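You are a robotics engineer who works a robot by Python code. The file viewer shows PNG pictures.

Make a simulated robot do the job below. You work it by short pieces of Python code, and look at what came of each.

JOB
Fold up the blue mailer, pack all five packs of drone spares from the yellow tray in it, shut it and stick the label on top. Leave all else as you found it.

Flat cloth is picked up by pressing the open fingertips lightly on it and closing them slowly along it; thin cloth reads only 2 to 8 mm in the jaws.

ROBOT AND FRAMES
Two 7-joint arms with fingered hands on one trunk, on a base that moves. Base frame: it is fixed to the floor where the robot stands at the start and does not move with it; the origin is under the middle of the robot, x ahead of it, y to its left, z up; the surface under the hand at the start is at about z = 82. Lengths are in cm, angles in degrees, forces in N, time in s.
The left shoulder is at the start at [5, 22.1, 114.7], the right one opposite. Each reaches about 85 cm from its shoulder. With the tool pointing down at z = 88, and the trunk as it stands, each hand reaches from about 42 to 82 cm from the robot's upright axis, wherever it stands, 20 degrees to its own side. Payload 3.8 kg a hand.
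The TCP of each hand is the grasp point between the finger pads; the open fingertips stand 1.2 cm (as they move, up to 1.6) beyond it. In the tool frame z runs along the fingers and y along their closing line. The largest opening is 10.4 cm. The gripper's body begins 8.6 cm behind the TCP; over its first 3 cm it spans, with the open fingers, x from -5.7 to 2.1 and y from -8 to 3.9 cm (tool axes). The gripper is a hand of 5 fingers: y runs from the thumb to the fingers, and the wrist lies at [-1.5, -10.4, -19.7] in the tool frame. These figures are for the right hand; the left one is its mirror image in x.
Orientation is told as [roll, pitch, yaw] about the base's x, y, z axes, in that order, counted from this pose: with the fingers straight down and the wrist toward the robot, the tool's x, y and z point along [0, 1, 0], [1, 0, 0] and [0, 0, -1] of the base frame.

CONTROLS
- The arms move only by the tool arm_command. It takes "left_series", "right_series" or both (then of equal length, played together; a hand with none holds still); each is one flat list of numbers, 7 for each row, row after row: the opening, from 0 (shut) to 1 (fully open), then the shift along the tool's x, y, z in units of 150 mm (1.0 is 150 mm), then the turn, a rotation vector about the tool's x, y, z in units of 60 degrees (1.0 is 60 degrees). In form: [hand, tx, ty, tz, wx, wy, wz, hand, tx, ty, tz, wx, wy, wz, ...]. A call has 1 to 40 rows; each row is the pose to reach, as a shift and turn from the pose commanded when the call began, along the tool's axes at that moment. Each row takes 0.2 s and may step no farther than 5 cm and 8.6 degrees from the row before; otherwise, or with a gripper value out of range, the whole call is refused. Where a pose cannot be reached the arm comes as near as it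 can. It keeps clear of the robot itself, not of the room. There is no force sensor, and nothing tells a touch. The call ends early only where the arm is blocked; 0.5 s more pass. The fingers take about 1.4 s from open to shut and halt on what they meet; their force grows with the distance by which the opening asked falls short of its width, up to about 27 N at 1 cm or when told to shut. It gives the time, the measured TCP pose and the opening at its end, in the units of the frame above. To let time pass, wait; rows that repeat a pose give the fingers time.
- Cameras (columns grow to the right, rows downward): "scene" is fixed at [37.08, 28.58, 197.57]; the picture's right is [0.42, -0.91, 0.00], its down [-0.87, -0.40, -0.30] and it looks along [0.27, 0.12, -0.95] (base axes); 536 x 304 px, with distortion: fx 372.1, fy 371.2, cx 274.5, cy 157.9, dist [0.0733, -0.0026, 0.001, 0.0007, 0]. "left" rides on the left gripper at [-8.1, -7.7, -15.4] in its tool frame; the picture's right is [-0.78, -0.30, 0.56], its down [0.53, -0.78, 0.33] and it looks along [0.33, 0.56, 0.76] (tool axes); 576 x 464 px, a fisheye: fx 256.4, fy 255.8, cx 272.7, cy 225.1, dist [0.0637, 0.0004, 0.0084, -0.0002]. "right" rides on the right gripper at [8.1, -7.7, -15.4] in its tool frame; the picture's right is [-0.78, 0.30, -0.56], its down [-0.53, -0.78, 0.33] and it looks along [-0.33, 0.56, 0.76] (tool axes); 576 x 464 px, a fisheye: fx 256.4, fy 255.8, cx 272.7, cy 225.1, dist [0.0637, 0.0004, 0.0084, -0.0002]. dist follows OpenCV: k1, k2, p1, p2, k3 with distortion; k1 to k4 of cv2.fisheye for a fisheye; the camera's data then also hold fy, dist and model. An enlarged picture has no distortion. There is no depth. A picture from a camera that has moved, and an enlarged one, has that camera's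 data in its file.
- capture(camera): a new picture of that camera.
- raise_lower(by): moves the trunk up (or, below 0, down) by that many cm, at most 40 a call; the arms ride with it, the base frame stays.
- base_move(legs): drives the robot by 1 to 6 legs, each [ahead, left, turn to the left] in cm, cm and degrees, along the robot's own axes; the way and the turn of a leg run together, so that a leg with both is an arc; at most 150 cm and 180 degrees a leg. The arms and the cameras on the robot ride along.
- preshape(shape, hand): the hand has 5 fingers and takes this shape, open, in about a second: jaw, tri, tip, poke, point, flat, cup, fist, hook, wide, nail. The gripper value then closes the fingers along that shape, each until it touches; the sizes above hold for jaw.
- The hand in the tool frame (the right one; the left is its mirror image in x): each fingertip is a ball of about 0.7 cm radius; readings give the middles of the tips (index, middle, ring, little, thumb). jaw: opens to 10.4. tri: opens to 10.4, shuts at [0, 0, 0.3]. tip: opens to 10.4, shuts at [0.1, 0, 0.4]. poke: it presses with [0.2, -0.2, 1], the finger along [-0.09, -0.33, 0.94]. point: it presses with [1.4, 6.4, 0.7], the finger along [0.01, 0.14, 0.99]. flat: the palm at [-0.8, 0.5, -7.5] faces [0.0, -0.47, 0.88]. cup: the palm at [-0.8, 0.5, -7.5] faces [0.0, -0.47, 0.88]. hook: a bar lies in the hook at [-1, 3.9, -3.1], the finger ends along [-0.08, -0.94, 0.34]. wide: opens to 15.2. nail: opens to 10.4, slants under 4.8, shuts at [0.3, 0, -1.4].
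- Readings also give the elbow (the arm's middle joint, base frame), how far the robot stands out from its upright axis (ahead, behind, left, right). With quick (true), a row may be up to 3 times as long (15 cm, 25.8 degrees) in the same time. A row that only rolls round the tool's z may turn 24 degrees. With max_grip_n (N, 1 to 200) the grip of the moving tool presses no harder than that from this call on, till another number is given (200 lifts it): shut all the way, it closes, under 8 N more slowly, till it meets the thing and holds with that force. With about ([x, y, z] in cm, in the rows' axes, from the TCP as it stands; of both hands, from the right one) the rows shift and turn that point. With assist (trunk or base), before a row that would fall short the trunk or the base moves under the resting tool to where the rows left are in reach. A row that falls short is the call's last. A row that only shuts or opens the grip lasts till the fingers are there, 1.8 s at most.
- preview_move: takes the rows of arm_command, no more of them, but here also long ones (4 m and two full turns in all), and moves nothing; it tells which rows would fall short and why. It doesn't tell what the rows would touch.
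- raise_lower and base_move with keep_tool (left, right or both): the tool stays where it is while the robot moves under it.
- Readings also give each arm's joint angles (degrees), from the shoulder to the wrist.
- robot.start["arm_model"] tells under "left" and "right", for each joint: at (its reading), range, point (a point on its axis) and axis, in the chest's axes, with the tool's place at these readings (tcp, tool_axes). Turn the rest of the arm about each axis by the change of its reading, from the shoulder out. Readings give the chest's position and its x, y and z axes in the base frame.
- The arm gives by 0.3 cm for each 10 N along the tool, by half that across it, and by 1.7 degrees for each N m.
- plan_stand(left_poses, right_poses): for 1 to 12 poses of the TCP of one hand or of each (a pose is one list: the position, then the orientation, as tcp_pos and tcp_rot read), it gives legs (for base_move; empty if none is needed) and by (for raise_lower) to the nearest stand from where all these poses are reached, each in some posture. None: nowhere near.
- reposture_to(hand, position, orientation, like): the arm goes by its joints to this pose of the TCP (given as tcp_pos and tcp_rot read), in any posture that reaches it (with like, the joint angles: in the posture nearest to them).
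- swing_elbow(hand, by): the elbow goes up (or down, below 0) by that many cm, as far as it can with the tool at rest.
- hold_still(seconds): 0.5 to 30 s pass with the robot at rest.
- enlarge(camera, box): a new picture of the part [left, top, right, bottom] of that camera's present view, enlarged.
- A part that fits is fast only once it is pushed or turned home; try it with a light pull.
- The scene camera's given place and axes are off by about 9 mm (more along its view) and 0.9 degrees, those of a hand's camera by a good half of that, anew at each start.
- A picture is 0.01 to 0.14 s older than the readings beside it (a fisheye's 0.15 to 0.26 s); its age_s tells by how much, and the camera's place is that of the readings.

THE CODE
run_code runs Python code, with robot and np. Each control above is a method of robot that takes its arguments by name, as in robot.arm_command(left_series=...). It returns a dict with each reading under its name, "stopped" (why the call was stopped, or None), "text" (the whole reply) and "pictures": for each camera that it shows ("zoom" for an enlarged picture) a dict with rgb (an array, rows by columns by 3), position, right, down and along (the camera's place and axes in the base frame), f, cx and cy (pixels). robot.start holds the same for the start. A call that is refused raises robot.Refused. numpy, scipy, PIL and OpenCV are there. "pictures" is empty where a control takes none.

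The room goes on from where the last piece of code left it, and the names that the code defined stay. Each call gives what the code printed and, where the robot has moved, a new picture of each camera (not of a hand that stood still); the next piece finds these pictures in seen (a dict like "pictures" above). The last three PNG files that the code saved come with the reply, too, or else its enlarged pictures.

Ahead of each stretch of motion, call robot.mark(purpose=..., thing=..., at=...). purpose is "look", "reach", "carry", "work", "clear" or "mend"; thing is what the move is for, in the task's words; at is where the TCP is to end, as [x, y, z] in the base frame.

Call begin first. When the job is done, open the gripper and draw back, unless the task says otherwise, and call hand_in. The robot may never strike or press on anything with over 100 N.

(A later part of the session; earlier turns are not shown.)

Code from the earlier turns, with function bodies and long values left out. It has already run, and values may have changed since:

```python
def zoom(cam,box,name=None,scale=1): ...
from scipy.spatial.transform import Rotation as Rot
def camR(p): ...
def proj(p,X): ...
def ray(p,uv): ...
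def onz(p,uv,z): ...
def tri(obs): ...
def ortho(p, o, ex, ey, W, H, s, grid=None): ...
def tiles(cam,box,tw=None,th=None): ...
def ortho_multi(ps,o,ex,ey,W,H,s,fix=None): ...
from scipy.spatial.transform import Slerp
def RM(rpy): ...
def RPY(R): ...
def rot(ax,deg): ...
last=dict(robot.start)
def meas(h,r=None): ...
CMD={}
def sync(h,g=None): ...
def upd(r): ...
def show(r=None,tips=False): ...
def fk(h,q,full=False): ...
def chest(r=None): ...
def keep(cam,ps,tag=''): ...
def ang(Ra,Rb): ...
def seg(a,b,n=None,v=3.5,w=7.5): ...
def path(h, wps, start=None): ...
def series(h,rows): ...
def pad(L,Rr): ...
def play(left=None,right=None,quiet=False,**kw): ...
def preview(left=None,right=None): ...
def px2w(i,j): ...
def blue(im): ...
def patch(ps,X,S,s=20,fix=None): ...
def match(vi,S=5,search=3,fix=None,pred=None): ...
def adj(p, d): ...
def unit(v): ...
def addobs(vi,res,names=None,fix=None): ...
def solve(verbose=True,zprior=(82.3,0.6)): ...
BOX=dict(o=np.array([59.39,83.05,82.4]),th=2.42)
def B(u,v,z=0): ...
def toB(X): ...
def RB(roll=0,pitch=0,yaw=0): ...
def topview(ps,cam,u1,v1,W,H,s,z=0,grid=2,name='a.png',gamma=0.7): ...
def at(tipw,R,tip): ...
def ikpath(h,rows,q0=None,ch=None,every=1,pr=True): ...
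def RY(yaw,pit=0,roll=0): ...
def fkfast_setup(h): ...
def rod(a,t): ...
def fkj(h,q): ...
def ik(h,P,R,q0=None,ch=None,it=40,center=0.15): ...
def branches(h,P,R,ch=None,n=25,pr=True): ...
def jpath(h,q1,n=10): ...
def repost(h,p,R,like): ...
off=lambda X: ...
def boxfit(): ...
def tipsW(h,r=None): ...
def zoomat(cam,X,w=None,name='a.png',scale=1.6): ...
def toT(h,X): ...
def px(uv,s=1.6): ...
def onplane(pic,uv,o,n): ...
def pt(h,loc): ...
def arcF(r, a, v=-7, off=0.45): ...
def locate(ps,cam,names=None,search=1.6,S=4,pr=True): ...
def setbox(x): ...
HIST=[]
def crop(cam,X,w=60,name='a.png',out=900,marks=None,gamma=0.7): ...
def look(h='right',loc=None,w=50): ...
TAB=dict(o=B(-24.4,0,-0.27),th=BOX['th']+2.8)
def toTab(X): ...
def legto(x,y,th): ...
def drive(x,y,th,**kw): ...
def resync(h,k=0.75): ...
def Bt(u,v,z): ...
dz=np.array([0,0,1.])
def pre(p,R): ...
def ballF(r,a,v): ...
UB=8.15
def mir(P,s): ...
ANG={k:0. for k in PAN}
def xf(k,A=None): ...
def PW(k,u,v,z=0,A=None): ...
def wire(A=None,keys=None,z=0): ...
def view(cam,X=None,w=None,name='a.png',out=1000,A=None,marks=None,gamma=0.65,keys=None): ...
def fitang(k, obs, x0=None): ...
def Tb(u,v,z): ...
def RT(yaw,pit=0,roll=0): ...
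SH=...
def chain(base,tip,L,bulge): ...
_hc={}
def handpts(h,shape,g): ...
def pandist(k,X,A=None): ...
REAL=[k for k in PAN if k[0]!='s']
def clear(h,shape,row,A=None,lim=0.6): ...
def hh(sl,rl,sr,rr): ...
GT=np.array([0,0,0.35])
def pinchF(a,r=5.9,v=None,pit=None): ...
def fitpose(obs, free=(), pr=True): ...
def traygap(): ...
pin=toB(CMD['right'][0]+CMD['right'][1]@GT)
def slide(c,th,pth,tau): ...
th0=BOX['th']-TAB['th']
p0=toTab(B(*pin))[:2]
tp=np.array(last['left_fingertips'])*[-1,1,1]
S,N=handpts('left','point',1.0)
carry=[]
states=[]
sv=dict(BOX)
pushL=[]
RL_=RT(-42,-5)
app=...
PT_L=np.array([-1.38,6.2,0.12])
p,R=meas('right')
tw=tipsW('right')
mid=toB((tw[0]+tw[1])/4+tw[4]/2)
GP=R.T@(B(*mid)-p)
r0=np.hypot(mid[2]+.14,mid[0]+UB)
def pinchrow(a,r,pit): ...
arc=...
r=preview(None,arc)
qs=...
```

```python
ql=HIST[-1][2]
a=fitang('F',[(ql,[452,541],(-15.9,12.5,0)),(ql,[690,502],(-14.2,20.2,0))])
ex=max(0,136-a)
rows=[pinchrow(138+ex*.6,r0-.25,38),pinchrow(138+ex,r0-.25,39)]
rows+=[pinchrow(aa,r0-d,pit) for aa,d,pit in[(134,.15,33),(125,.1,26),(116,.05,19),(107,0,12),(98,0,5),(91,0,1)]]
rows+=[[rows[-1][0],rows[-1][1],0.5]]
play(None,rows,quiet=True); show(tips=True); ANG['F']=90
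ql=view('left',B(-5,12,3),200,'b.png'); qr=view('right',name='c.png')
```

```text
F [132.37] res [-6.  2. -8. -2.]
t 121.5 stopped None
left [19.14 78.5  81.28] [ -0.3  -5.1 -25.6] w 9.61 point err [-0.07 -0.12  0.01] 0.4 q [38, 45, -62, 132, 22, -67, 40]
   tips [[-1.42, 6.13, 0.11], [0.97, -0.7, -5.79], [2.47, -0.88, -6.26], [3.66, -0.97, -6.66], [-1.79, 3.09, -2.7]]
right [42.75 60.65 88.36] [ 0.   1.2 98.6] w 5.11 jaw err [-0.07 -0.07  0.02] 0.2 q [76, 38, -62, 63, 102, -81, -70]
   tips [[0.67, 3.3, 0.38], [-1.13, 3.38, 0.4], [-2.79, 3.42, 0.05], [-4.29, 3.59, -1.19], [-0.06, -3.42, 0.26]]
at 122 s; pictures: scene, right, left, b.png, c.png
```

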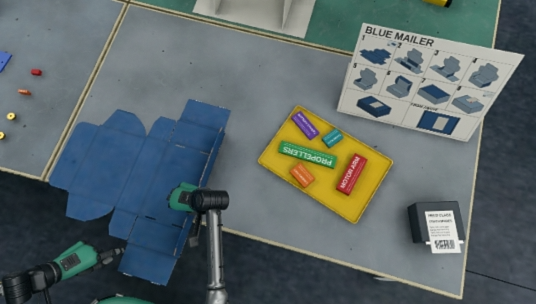

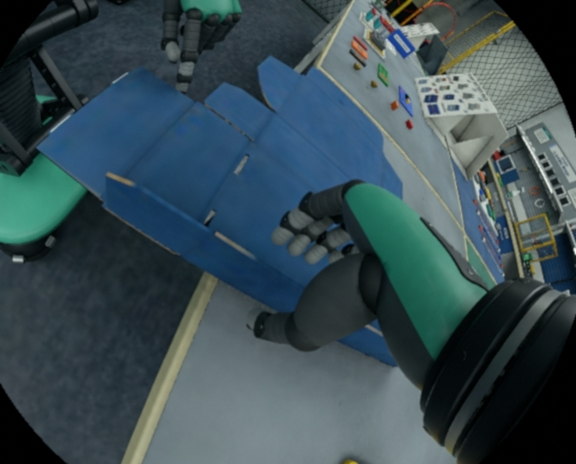

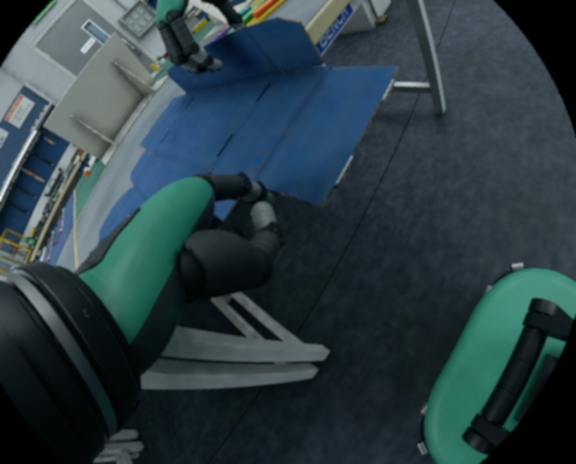

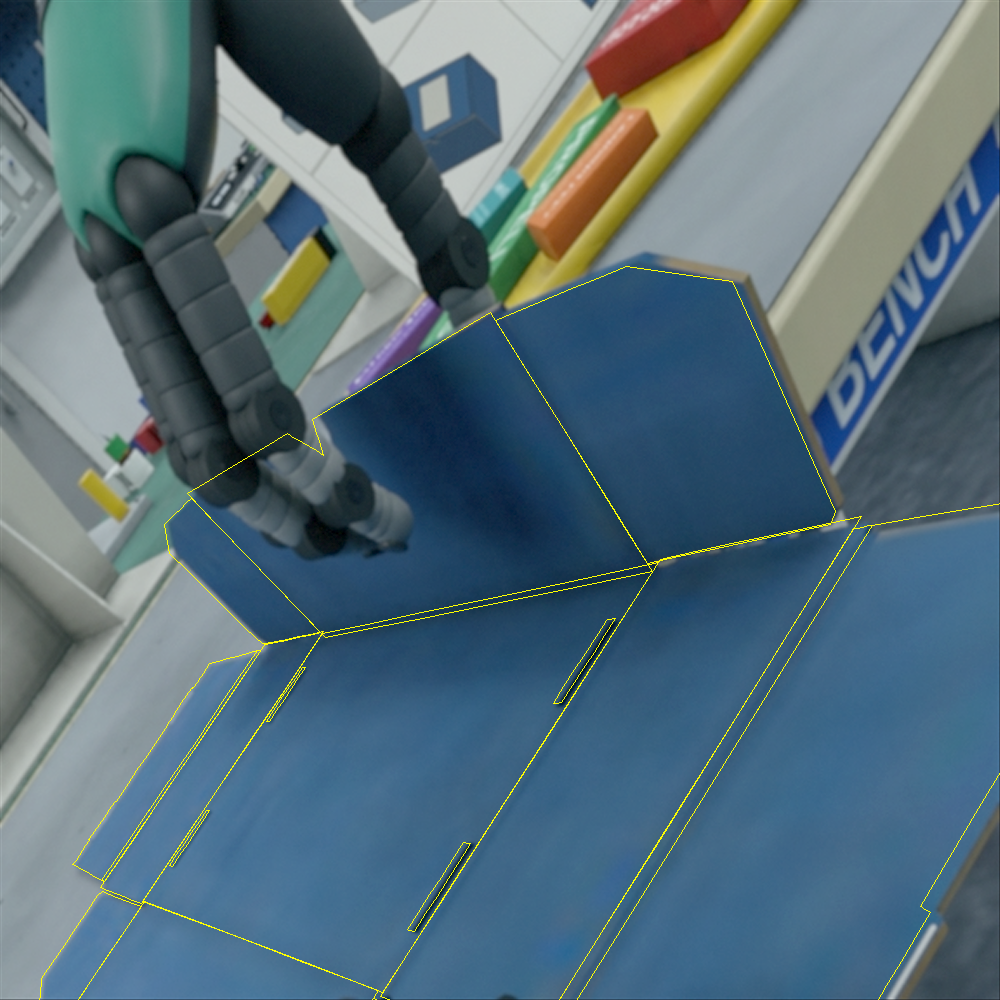

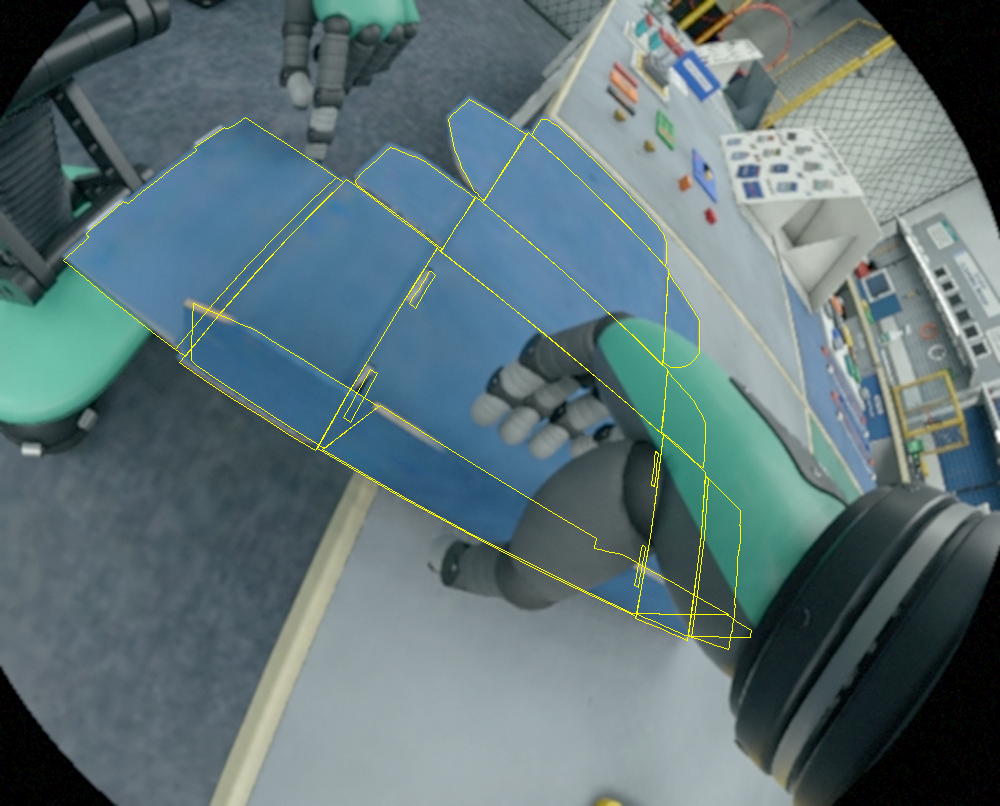

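```python
ANG['F']=89.5
def Rdir(yaw,pit,rho=0,ax=(0,0.14,0.99)):
    R_=RY(yaw,pit); return R_@rot(ax,rho)
def withA(**kw): A=dict(ANG);A.update(kw); return A
RH=RY(0,3); MID=np.array([-0.3,5.85,0.37])
hold=[at(B(-1.6,6.6,0.7-0.6),RH,MID),RH,1.0]
print('hold',clear('right','jaw',[hold[0]+dz*0.6,RH,1.0],lim=0.8))
for a,l in[(120,0),(128,0),(137,0),(137,-10),(137,-15)]: print(a,l,clear('right','jaw',[hold[0]+dz*0.6,RH,1.0],withA(K=a,lid=l),lim=0.5))
def pushK(a,r=6.4):
    v=np.interp(a,[0,18,70],[11.4,11.4,9.0]); yaw=np.interp(a,[0,45,90,137],[-92,-104,-120,-124]); pit=np.interp(a,[0,45,90,137],[-76,-72,-58,-40]); rho=np.interp(a,[0,45,90,137],[0,8,20,25])
    R_=Rdir(yaw,pit,rho); return [at(PW('K',UB+r,v,-0.98,withA(K=a)),R_,PT_L),R_,1.0]
As=[-4,3,10,19,29,40,51,62,73,84,95,106,116,125,132,137]; arc=[pushK(a) for a in As]
for a,row in zip(As,arc): print(a,clear('left','point',row,withA(K=max(a,0),lid=-max(0,a-125)),0.3),'|',hh('point',row,'jaw',hold))
R_=arc[0][1]
app=path('left',[(at(B(12.5,25,-0.6),RT(-28,-15),PT_L),RT(-28,-15),1.0,2.0),(at(B(14.6,22,-3.6),R_,PT_L),R_,1.0,3),(at(B(14.55,14,-2.6),R_,PT_L),R_,1.0,3),(arc[0][0],R_,1.0,1.2)])
print([clear('left','point',r_,lim=0.3) for r_ in app])
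ikpath('left',app); ikpath('left',app+arc); preview(app+arc,None); [seg(a,b) for a,b in zip(arc,arc[1:])]; print([round(ang(a[1],b[1])) for a,b in zip(arc,arc[1:])])
```

```text
hold base:idxT 0.1 base:midT -0.0 base:ringT 0.4 table:idxT 0.3 table:midT 0.2 table:ringT 0.6
120 0 base:idxT 0.1 base:midT -0.0 base:ringT 0.4 table:idxT 0.3 table:midT 0.2
128 0 base:idxT 0.1 base:midT -0.0 base:ringT 0.4 table:idxT 0.3 table:midT 0.2
137 0 base:idxT 0.1 base:midT -0.0 base:ringT 0.4 lid:idx1 0.3 lid:lit1 0.2 lid:mid1 0.1 lid:palm -0.1 lid:ring1 0.2 lid:wrist 0.2 tuck:wrist -2.9 table:idxT 0.3 table:midT 0.2
137 -10 base:idxT 0.1 base:midT -0.0 base:ringT 0.4 table:idxT 0.3 table:midT 0.2
137 -15 base:idxT 0.1 base:midT -0.0 base:ringT 0.4 table:idxT 0.3 table:midT 0.2
-4 K:idx2 0.2 K:idx3 0.0 eKL:idx1 -0.3 eKL:idx2 -0.3 eKL:idx3 -0.3 | 15.1 idxT/idx2
3 K:idx2 0.0 K:idx3 -0.4 K:idxT 0.1 eKL:idx1 -0.8 eKL:idx2 -0.7 eKL:idx3 -0.7 | 15.1 idxT/idx2
10 K:idx2 0.0 K:idx3 -0.4 K:idxT 0.1 eKL:idx1 -0.7 eKL:idx2 -0.7 eKL:idx3 -0.7 | 15.0 idxT/idx2
19 K:idx2 -0.0 K:idx3 -0.3 K:idxT 0.1 eKL:idx1 -0.5 eKL:idx2 -0.6 eKL:idx3 -0.6 | 14.7 idxT/idx2
29 K:idx2 -0.4 K:idx3 -0.4 K:idxT 0.1 lid:idx3 0.2 eKL:idx1 -0.2 eKL:idx2 -0.5 eKL:idx3 -0.5 DL:idx2 0.2 DL:idx3 0.2 | 14.3 idxT/idx2
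40 K:idx2 -0.3 K:idx3 -0.3 K:idxT 0.1 lid:idx2 -0.0 lid:idx3 -0.0 eKL:idx1 0.2 eKL:idx2 -0.3 eKL:idx3 -0.3 DL:idx2 0.1 DL:idx3 0.1 | 13.6 idxT/idx2
51 K:idx2 -0.1 K:idx3 -0.1 K:idxT 0.1 lid:idx2 -0.0 lid:idx3 -0.0 eKL:idx2 0.2 eKL:idx3 0.2 DL:idx2 0.1 DL:idx3 0.1 | 12.9 idxT/idx2
62 K:idx2 0.2 K:idx3 0.1 K:idxT 0.1 lid:idx2 0.2 lid:idx3 0.2 | 12.0 idxT/idx2
73 K:idx3 0.2 K:idxT 0.0 | 11.0 idxT/idx1
84 K:idxT 0.0 | 9.9 idxT/idx1
95 K:idxT 0.0 | 8.7 idxT/idx1
106 K:idxT 0.0 | 7.5 idxT/idx1
116 K:idxT 0.0 | 6.4 idxT/idx1
125 K:idxT -0.0 | 5.4 idxT/idx1
132 K:idxT -0.0 | 4.7 idxT/idx1
137 K:idxT -0.0 | 4.3 idxT/idx2
['', '', '', '', '', '', '', '', '', '', '', '', '', '', '', 'eKL:idx1 0.0 eKL:idx2 0.1 eKL:idx3 0.1', 'K:idx2 0.2 K:idx3 0.0 eKL:idx1 -0.3 eKL:idx2 -0.3 eKL:idx3 -0.3']
left max err 0.00 end q [29, 20, -75, 69, -99, -75, 133] elbow [ -7.37 101.3   88.46]
left max err 0.00 end q [64, 43, -84, 102, -14, -13, 59] elbow [ -0.74 113.05 101.71]
left hand would fall short: row 9, 10, 11, 12 (row 9: the arm would meet the robot's body; short by 0.6 cm and 4.0 degrees; another posture of the arm reaches the last pose; with assist the robot looks for a place from which the rows are in reach)
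left fingertips at the last pose, as now bent (base frame): [[38.8, 71.8, 87.5], [33.6, 79.4, 88.6], [34.2, 80.8, 89.4], [34.7, 81.8, 90.0], [35.5, 74.3, 87.6]]
[1, 2, 3, 4, 4, 5, 6, 7, 7, 5, 5, 4, 4, 3, 2]
at 122 s; pictures: scene
```

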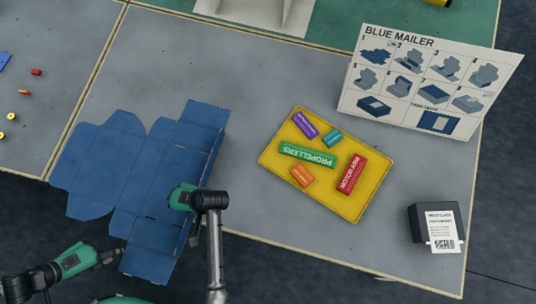

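```python
def pushK(a,r=6.3):
    v=np.interp(a,[0,20,70],[11.3,11.3,9.0]); yaw=np.interp(a,[0,45,90,137],[-98,-108,-120,-126]); pit=np.interp(a,[0,45,90,137],[-80,-74,-56,-32]); rho=np.interp(a,[0,45,90,137],[0,8,15,15])
    R_=Rdir(yaw,pit,rho); return [at(PW('K',UB+r,v,-0.98,withA(K=a)),R_,PT_L),R_,1.0]
As=[-5,2,10,19,29,40,51,62,73,84,95,106,116,125,132,137]; arc=[pushK(a) for a in As]
for a,row in list(zip(As,arc))[1::2]: print(a,clear('left','point',row,withA(K=max(a,0),lid=-max(0,a-125)),0.2),'|',hh('point',row,'jaw',hold))
R1=RY(-135,-22); R2=RY(-140,-62); R3=RY(-112,-78)
app=path('left',[(at(B(12.5,23.5,-0.8),R1,PT_L),R1,1.0,2.0),(at(B(15.2,20.5,-3.4),R2,PT_L),R2,1.0,3),(at(B(14.6,14.5,-3.0),R3,PT_L),R3,1.0,3),(arc[0][0],arc[0][1],1.0,1.2)])
print([clear('left','point',r_,lim=0.3) for r_ in app])
ikpath('left',app); ikpath('left',app+arc); preview(app+arc,None); print([round(ang(a[1],b[1])) for a,b in zip(arc,arc[1:])])
```

```text
2 K:idx2 -0.0 K:idx3 -0.3 K:idxT 0.1 eKL:idx1 -0.4 eKL:idx2 -0.6 eKL:idx3 -0.6 | 15.0 idxT/idx2
19 K:idx2 -0.0 K:idx3 -0.3 K:idxT 0.1 eKL:idx1 -0.1 eKL:idx2 -0.4 eKL:idx3 -0.4 | 14.6 idxT/idx2
40 K:idx2 -0.1 K:idx3 -0.1 K:idxT 0.1 lid:idx2 0.1 lid:idx3 0.1 eKL:idx2 -0.1 eKL:idx3 -0.1 | 13.5 idxT/idx2
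62 K:idx3 0.2 K:idxT 0.0 | 12.0 idxT/idx2
84 K:idxT 0.0 | 9.8 idxT/idx1
106 K:idxT 0.0 | 7.5 idxT/idx1
125 K:idxT -0.0 | 5.5 idxT/idx1
137 K:idxT -0.0 | 4.3 idxT/idx2
['', '', '', '', '', '', '', '', '', '', '', '', '', '', '', '', 'K:idx2 0.3 K:idx3 0.2 eKL:idx1 0.1 eKL:idx2 -0.1 eKL:idx3 -0.1']
left max err 0.00 end q [13, 7, -37, 62, 34, 59, -24] elbow [-12.77  95.    85.78]
left max err 0.00 end q [27, 22, -35, 105, 37, -38, -18] elbow [ -7.63 103.54  89.23]
every row is in reach
left fingertips at the last pose, as now bent (base frame): [[38.8, 71.9, 87.4], [33.2, 79.1, 89.2], [33.8, 80.5, 89.8], [34.3, 81.6, 90.2], [35.3, 74.0, 88.1]]
[1, 3, 3, 3, 4, 5, 6, 6, 6, 6, 6, 5, 5, 4, 3]
at 122 s; pictures: scene
```

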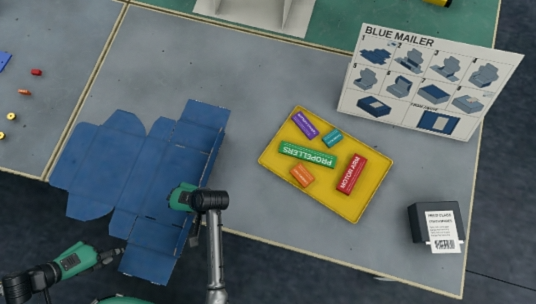

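```python
rowsR=path('right',[(hold[0]+dz*3.2,RH,1.0,0.6),(hold[0]+dz*1.2,RH,1.0,0.7),(hold[0],RH,1.0,0.4)])
print([clear('right','jaw',r_,lim=0.1) for r_ in rowsR][:7])
robot.mark(purpose='reach',thing="mailer's back wall",at=list(arc[0][0]))
play(app,rowsR,quiet=True); show(tips=True)
print(toB(tipsW('left'))[[0,4]],toB(tipsW('right'))[[0,1,4]])
qr=view('right',B(14,13,0),170,'a.png',800,marks=[tipsW('left')[0]]); ql=view('left',tipsW('left')[0],170,'b.png',800)
```

```text
['', '', '', '', '', '', '']
t 125.4 stopped None
left [34.03 82.82 74.87] [ -1.3 -80.2   1.4] w 9.61 point err [-0.06 -0.45  0.13] 0.5 q [7, -4, -19, 63, 8, 56, -12]
   tips [[-1.42, 6.13, 0.11], [0.97, -0.7, -5.79], [2.47, -0.88, -6.26], [3.66, -0.97, -6.66], [-1.79, 3.09, -2.7]]
right [42.96 60.91 83.65] [-0.4  1.7 98.7] w 9.73 jaw err [ 0.1  -0.1   0.53] 1.4 q [74, 36, -65, 60, 102, -77, -74]
   tips [[0.59, 5.69, 0.27], [-1.15, 5.85, 0.37], [-2.81, 5.98, 0.06], [-4.29, 5.77, -1.88], [0.0, -5.93, 0.11]]
[[13.9  11.48 -1.45]
 [14.   14.79 -3.97]] [[ -1.86   7.43   0.86]
 [ -1.7    5.69   0.77]
 [-13.47   6.8    1.37]]
at 127 s; pictures: scene, right, left, a.png, b.png
```

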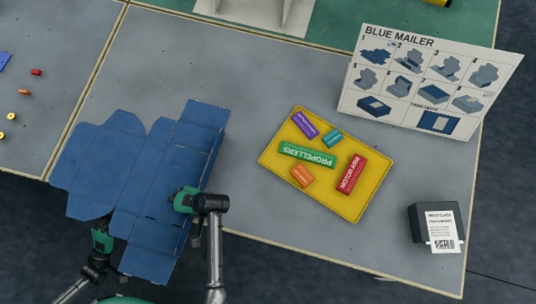

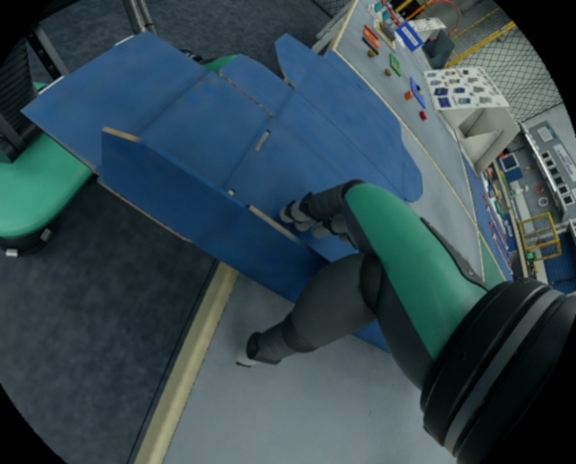

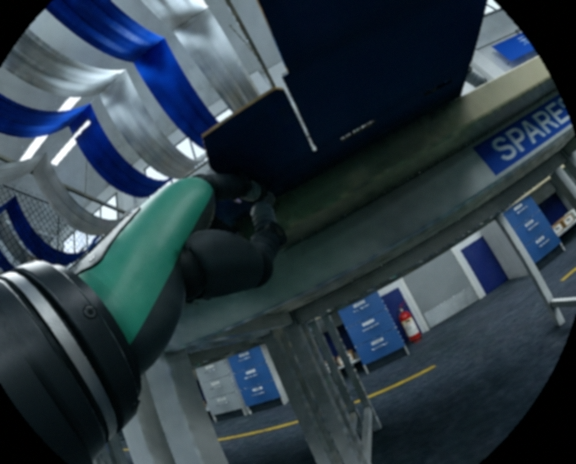

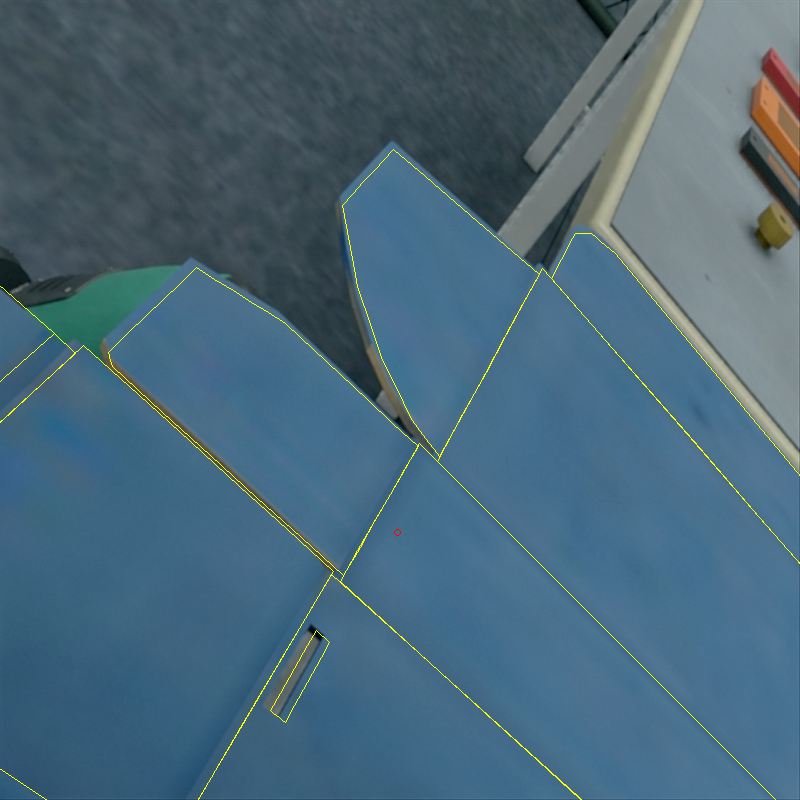

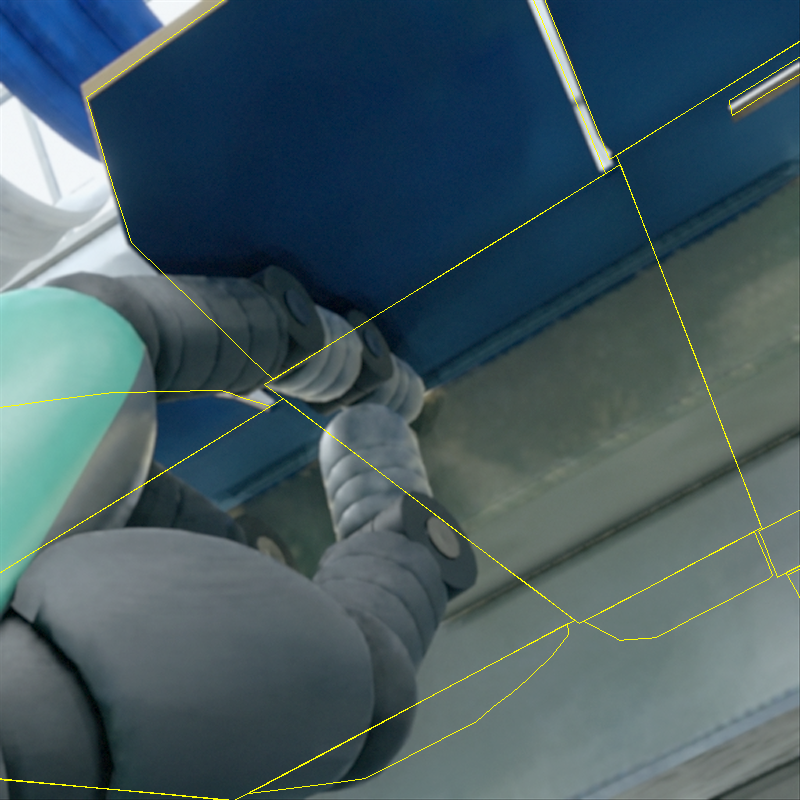

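```python
resync('left',0.7)
def partgap(h,shape,row,parts,A=None):
    S,N=handpts(h,shape,row[2]); m=np.isin(N,parts); X=row[0]+S[m,:3]@row[1].T
    return round(float(min((pandist(k,X,A)-S[m,3]).min() for k in REAL)),1)
g=[partgap('left','point',pushK(a),['cam','wrist','palm','th1','th2'],withA(K=max(a,0))) for a in range(-5,138,6)]; print(g)
if min(g)>0.8:
    robot.mark(purpose='work',thing="mailer's back wall",at=list(arc[-1][0]))
    play(arc[1:11],None,quiet=True); show(tips=True); ANG['K']=95
    print(toB(tipsW('left'))[[0,4]],toB(tipsW('right'))[[0,1,4]])
    qs=view('scene',B(6,0,8),230,'a.png'); qr=view('right',name='b.png'); ql=view('left',name='c.png')
```

```text
[2.4, 2.0, 2.1, 2.2, 2.3, 2.4, 2.6, 2.7, 2.9, 3.0, 3.2, 3.5, 3.6, 3.5, 3.5, 3.4, 3.3, 3.1, 3.0, 2.9, 2.8, 2.7, 2.6, 2.5]
t 129.4 stopped None
left [36.15 80.52 84.42] [ 20.7 -50.7 -45.4] w 0.0 point err [-0.13  0.1   0.27] 0.4 q [19, 31, -38, 103, 15, -3, 3]
   tips [[-1.57, 7.13, -0.37], [0.97, -0.7, -5.79], [2.47, -0.88, -6.26], [3.66, -0.97, -6.66], [-1.79, 3.09, -2.7]]
right [43.07 60.88 83.7 ] [-0.5  1.6 98.3] w 9.73 jaw err [ 0.21 -0.13  0.58] 1.5 q [74, 36, -65, 60, 102, -77, -74]
   tips [[0.59, 5.69, 0.27], [-1.17, 5.95, 0.51], [-2.81, 5.98, 0.06], [-4.29, 5.77, -1.88], [0.0, -5.93, 0.11]]
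[[ 8.14  9.19  7.46]
 [10.91 12.49  5.66]] [[ -1.9    7.28   0.92]
 [ -1.66   5.52   0.69]
 [-13.52   6.74   1.41]]
at 134 s; pictures: scene, left, a.png, b.png, c.png
```

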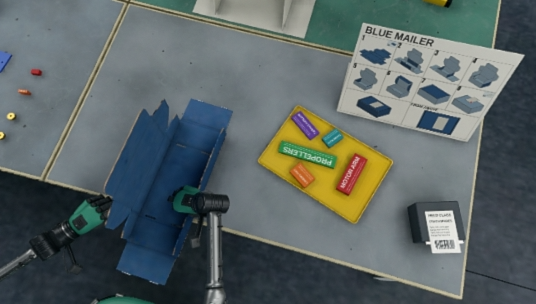

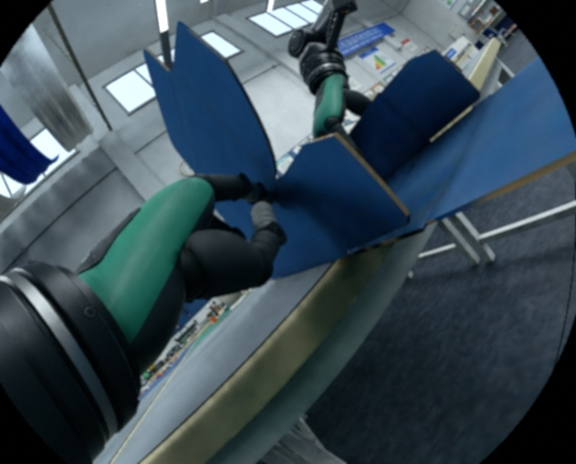

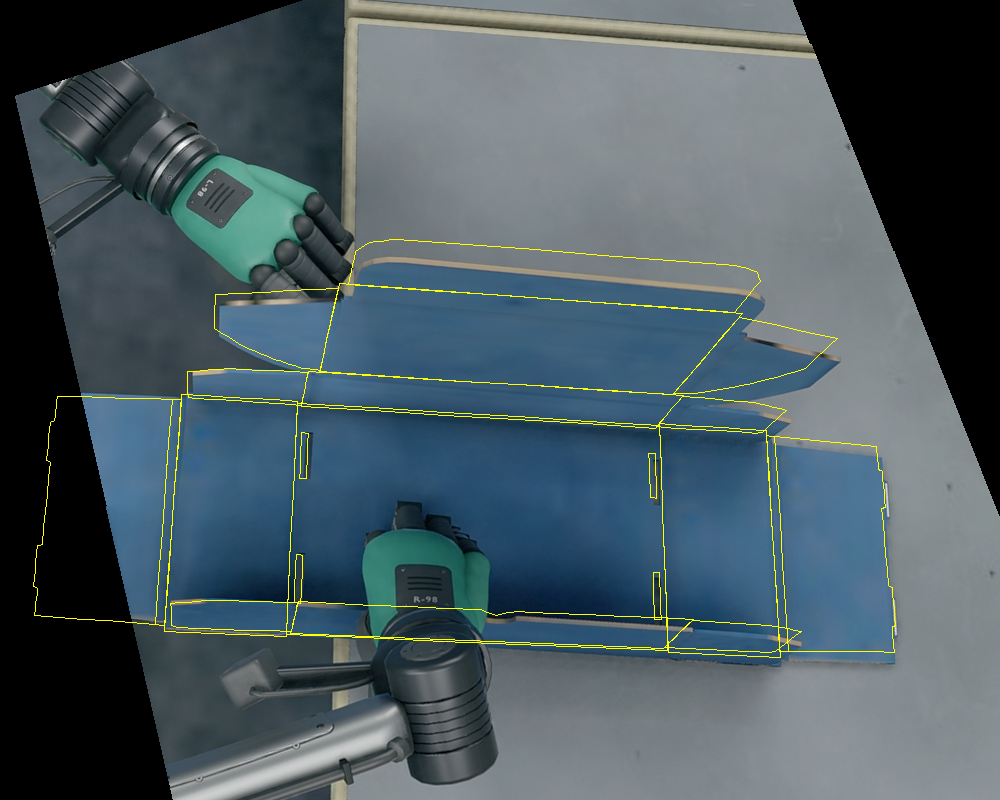

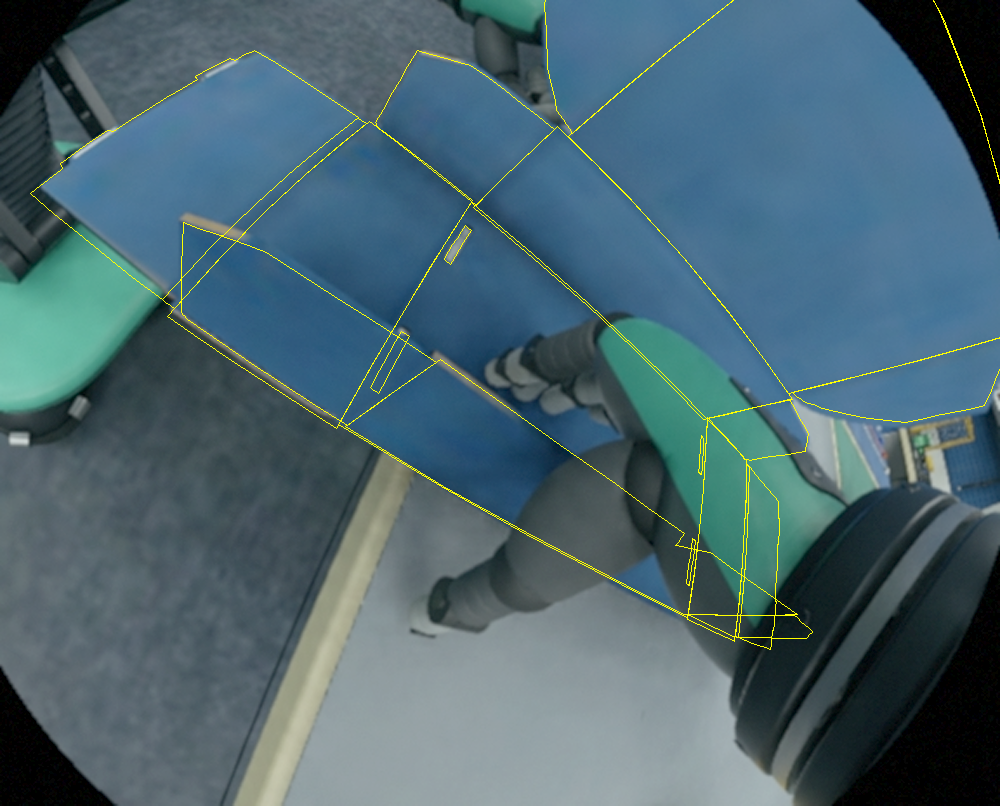

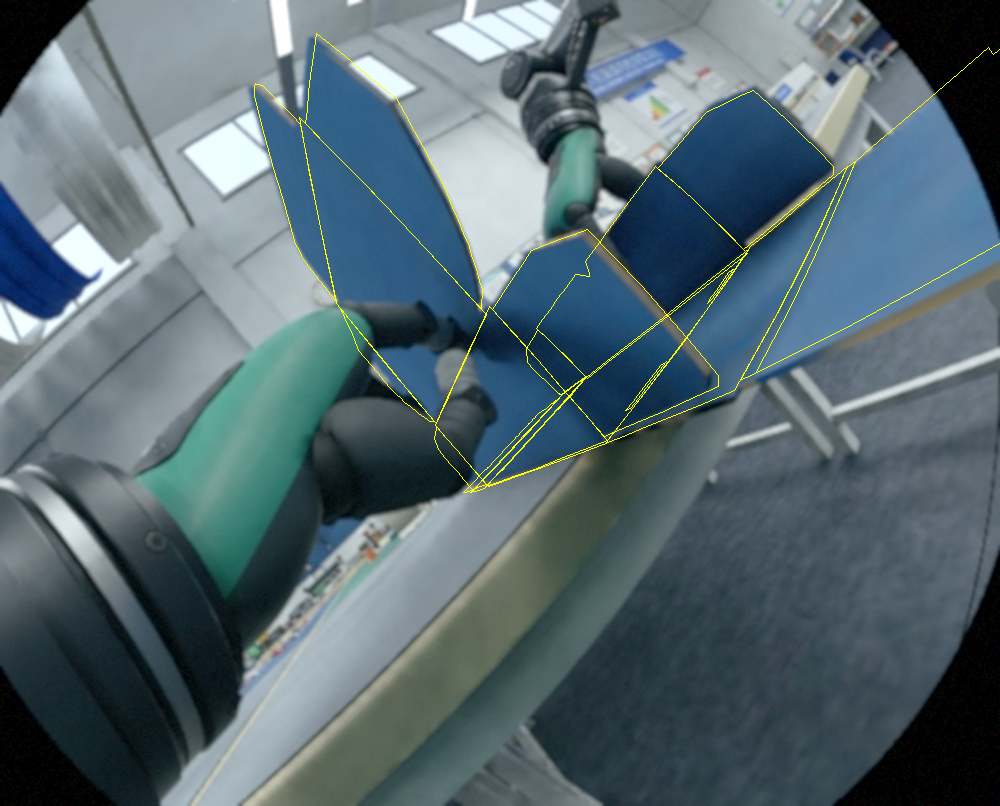

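```python
fitpose([(qs,[882,457],'IR',(7.58,-28.85,0)),(qs,[895,662],'IR',(-7.58,-28.85,0)),(qs,[220,305],'DL',(28.85,18.6,0)),(qs,[838,362],'DR',(28.85,-18.6,0)),(qr,[254,51],'IL',(7.58,28.85,0)),(qr,[420,52],'eKL',(14.2,20.2,0))],free=('K','lid'))
arc=[pushK(a,r) for a,r in[(102,5.9),(111,5.7),(120,5.6),(128,5.6),(134,5.6),(137,5.6)]]
print([round(ang(CMD['left'][1],arc[0][1]))],np.linalg.norm(arc[0][0]-CMD['left'][0]))
play(arc,None,quiet=True); show(tips=True); ANG['K']=135; ANG['lid']=0
print(toB(tipsW('left'))[[0,4]],toB(tipsW('right'))[[0,1,4]])
qs=view('scene',B(6,0,8),230,'a.png'); qr=view('right',name='b.png'); ql=view('left',name='c.png')
```

```text
fit [-0.42 -0.06 -0.8  93.38  5.38] res [-2.  0. -0.  2. -3.  3.  2. -3.  3.  1.  0.  0.] tab [  9.85 -13.38   0.27] 88.13104874014071
[4] 0.8266647051065426
t 137.2 stopped None
left [36.16 76.8  84.9 ] [ 10.9 -32.4 -45.7] w 0.0 point err [-0.1  -0.43  1.08] 1.9 q [42, 36, -56, 104, 34, -26, 6]
   tips [[-1.52, 6.31, 0.02], [0.97, -0.7, -5.79], [2.47, -0.88, -6.26], [3.66, -0.97, -6.66], [-1.79, 3.09, -2.7]]
right [42.91 60.9  83.66] [-0.5  1.9 98.3] w 9.73 jaw err [ 0.05 -0.11  0.54] 1.2 q [74, 36, -65, 60, 102, -77, -74]
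   tips [[0.59, 5.69, 0.27], [-1.1, 6.04, 0.43], [-2.81, 5.98, 0.06], [-4.29, 5.77, -1.88], [0.0, -5.93, 0.11]]
[[ 4.15  9.31  5.67]
 [ 6.99 12.4   6.16]] [[ -1.54   7.48   0.85]
 [ -1.18   5.79   0.69]
 [-13.14   6.77   1.4 ]]
at 141 s; pictures: scene, left, a.png, b.png, c.png
```

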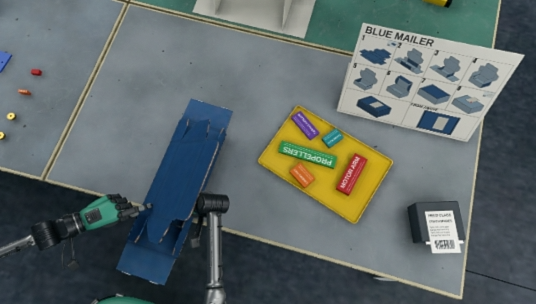

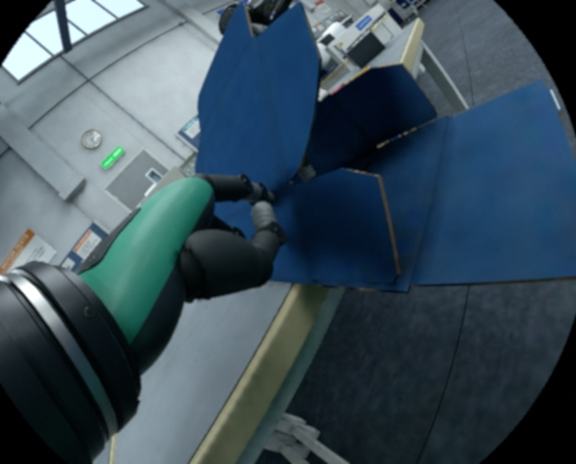

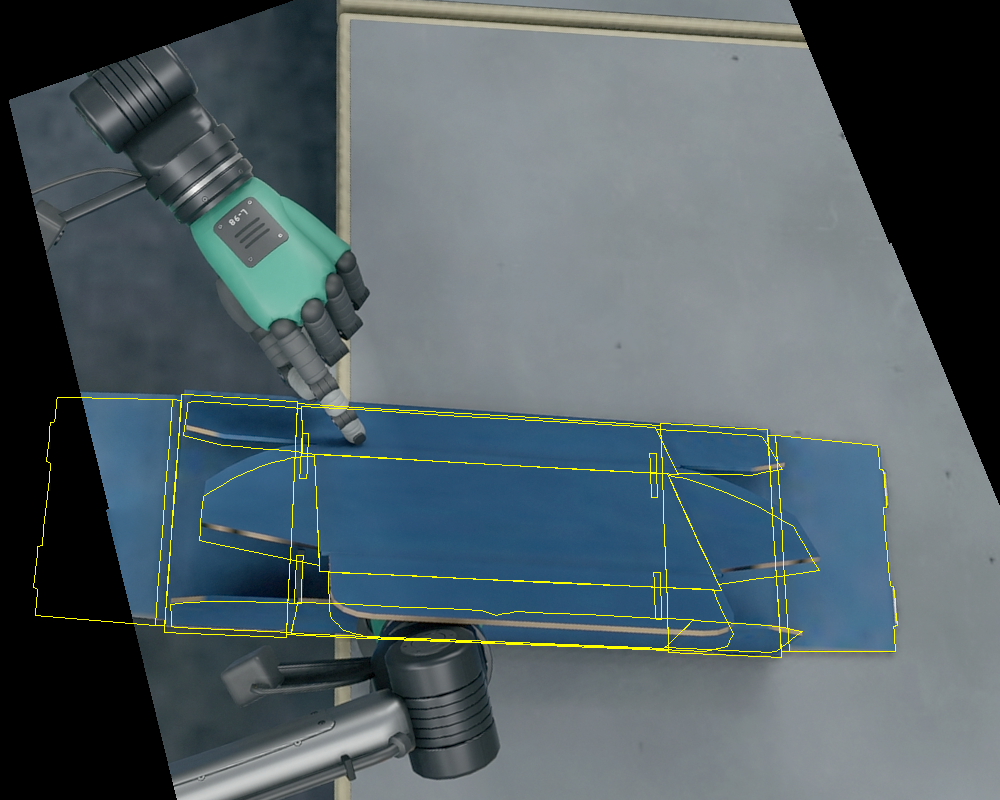

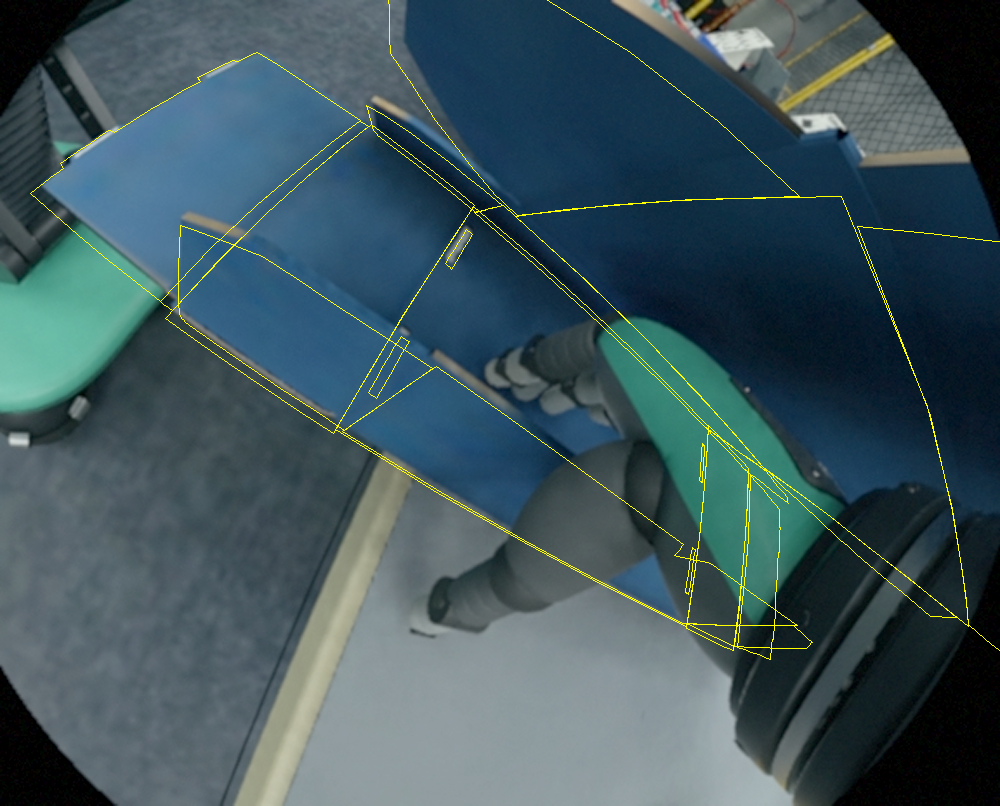

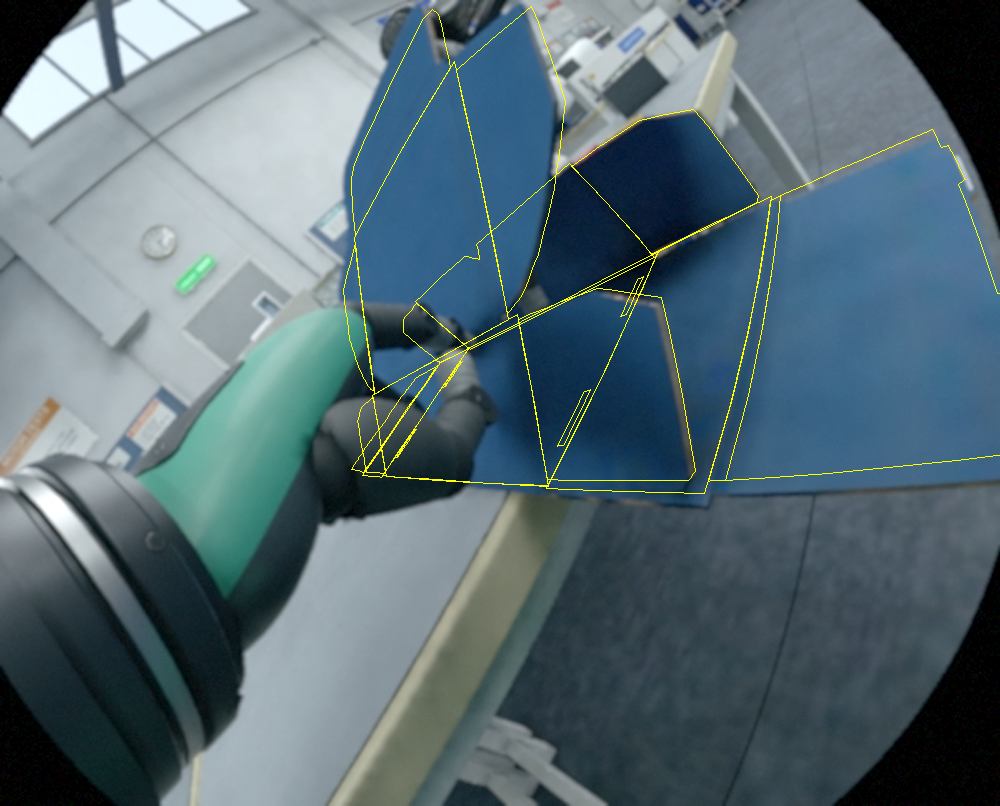

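```python
fitpose([(qs,[878,445],'IR',(7.58,-28.85,0)),(qs,[895,651],'IR',(-7.58,-28.85,0)),(qs,[205,527],'DL',(28.85,18.6,0)),(qs,[817,563],'DR',(28.85,-18.6,0)),(qs,[783,469],'eKR',(14.2,-20.2,0)),(qr,[254,51],'IL',(7.58,28.85,0)),(qr,[371,104],'eKL',(14.2,20.2,0)),(ql,[660,303],'eKL',(14.2,20.2,0))],free=('K','lid','DL','eKL'))
R_,t_=xf('K'); print(R_.T@(toB(tipsW('left')[0])-t_))
print(clear('right','jaw',[*meas('right'),1.0],lim=0.6))
```

```text
fit [  0.13  -0.02   0.02 135.76  -2.6   -3.88  -0.96] res [-0. -1.  1. -1. -5. -0.  3.  1. -1. -0.  5.  1. -2. -0. -1. -3.] tab [  9.87 -13.25   0.27] 88.15274334579765
[15.16  9.33 -1.43]
base:idxT 0.1 base:midT 0.0 base:ringT 0.4 tuck:wrist -1.0 table:idxT 0.4 table:midT 0.3
at 141 s; pictures: none, as the robot has not moved
```

```python
ANG.update(K=90,lid=0,DL=0,eKL=0)
def pushEar(k,a,yaw,pit=-35,s=5.6,hgt=4.8,PT=None):
    sg=1 if k[1]=='K' else -1; sv_=1 if k[2]=='L' else -1; R_=RY(yaw,pit)
    return [at(PW(k,sg*(UB+hgt),sv_*(12.5+s),-0.98,withA(**{k:a})),R_,PT_L if PT is None else PT),R_,1.0]
def smooth(rows,start,v=4.5,w=8.2):
    out=[];cur=start
    for r_ in rows: out+=seg(cur,r_,v=v,w=w); cur=r_
    return out
back=[pushK(a,r) for a,r in[(128,5.7),(115,5.9),(101,6.0),(88,6.0),(76,6.0)]]
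e0=pushEar('eKL',-16,-122)
back+=[[e0[0]+toB(back[-1][0])*0+(back[-1][0]-e0[0])*0.5+rot('z',BOX['th'])@[0.5,0,0],Slerp([0,1],Rot.from_matrix([back[-1][1],e0[1]]))(0.5).as_matrix(),1.0],e0]
back=smooth(back,CMD['left'])
print([clear('left','point',r_,lim=0.3) for r_ in back[5:]])
Es=[-3,12,28,45,62,79,95,109,120,128]; earc=[pushEar('eKL',a,np.interp(a,[0,90,128],[-122,-95,-80])) for a in Es]
for a,row in zip(Es,earc): print(a,clear('left','point',row,withA(eKL=max(a,0)),0.3),'|',hh('point',row,'jaw',CMD['right']),'|',clear('right','jaw',[*meas('right'),1.0],withA(eKL=max(a,0)),0.0))
r=preview(back+earc,None)
if 'every row' in r['text']:
    robot.mark(purpose='reach',thing="mailer's back ear",at=list(e0[0]))
    play(back,None,quiet=True); show(tips=True)
    qs=view('scene',B(6,0,8),230,'a.png'); qr=view('right',name='b.png'); ql=view('left',name='c.png')
```

```text
['', '', '', '']
-3  | 13.4 idxT/idx2 | 
12 eKL:idxT 0.0 | 12.4 idxT/idx2 | 
28 eKL:idxT 0.0 | 11.2 idxT/idx2 | 
45 eKL:idxT 0.0 | 9.8 idxT/idx1 | 
62 eKL:idxT 0.0 | 8.1 idxT/idx1 | 
79 eKL:idxT 0.0 | 6.5 idxT/idx1 | 
95 eKL:idxT 0.0 | 5.0 idxT/idx1 | 
109 eKL:idxT -0.0 | 4.0 idxT/idx1 | 
120 eKL:idxT -0.0 | 3.6 idxT/idx2 | 
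128 eKL:idxT -0.0 | 3.5 idxT/idx2 | 
every row is in reach
left fingertips at the last pose, as now bent (base frame): [[38.6, 71.0, 87.2], [29.2, 70.4, 88.0], [28.3, 71.8, 88.3], [27.7, 72.9, 88.5], [34.7, 69.4, 87.6]]
t 145.1 stopped None
left [25.65 80.69 83.71] [  0.2 -35.  -23.9] w 9.59 point err [-0.04  0.19  0.16] 0.5 q [-2, 27, -26, 128, 14, -33, 6]
   tips [[-1.41, 6.23, 0.05], [0.97, -0.7, -5.79], [2.47, -0.88, -6.26], [3.66, -0.97, -6.66], [-1.79, 3.09, -2.7]]
right [42.94 61.   83.63] [-0.5  1.9 98.4] w 9.62 jaw err [ 0.08 -0.01  0.51] 1.2 q [74, 36, -65, 60, 102, -77, -74]
   tips [[0.59, 5.69, 0.27], [-1.05, 5.93, 0.27], [-2.81, 5.98, 0.06], [-4.29, 5.77, -1.88], [0.0, -5.93, 0.11]]
at 149 s; pictures: scene, left, a.png, b.png, c.png
```

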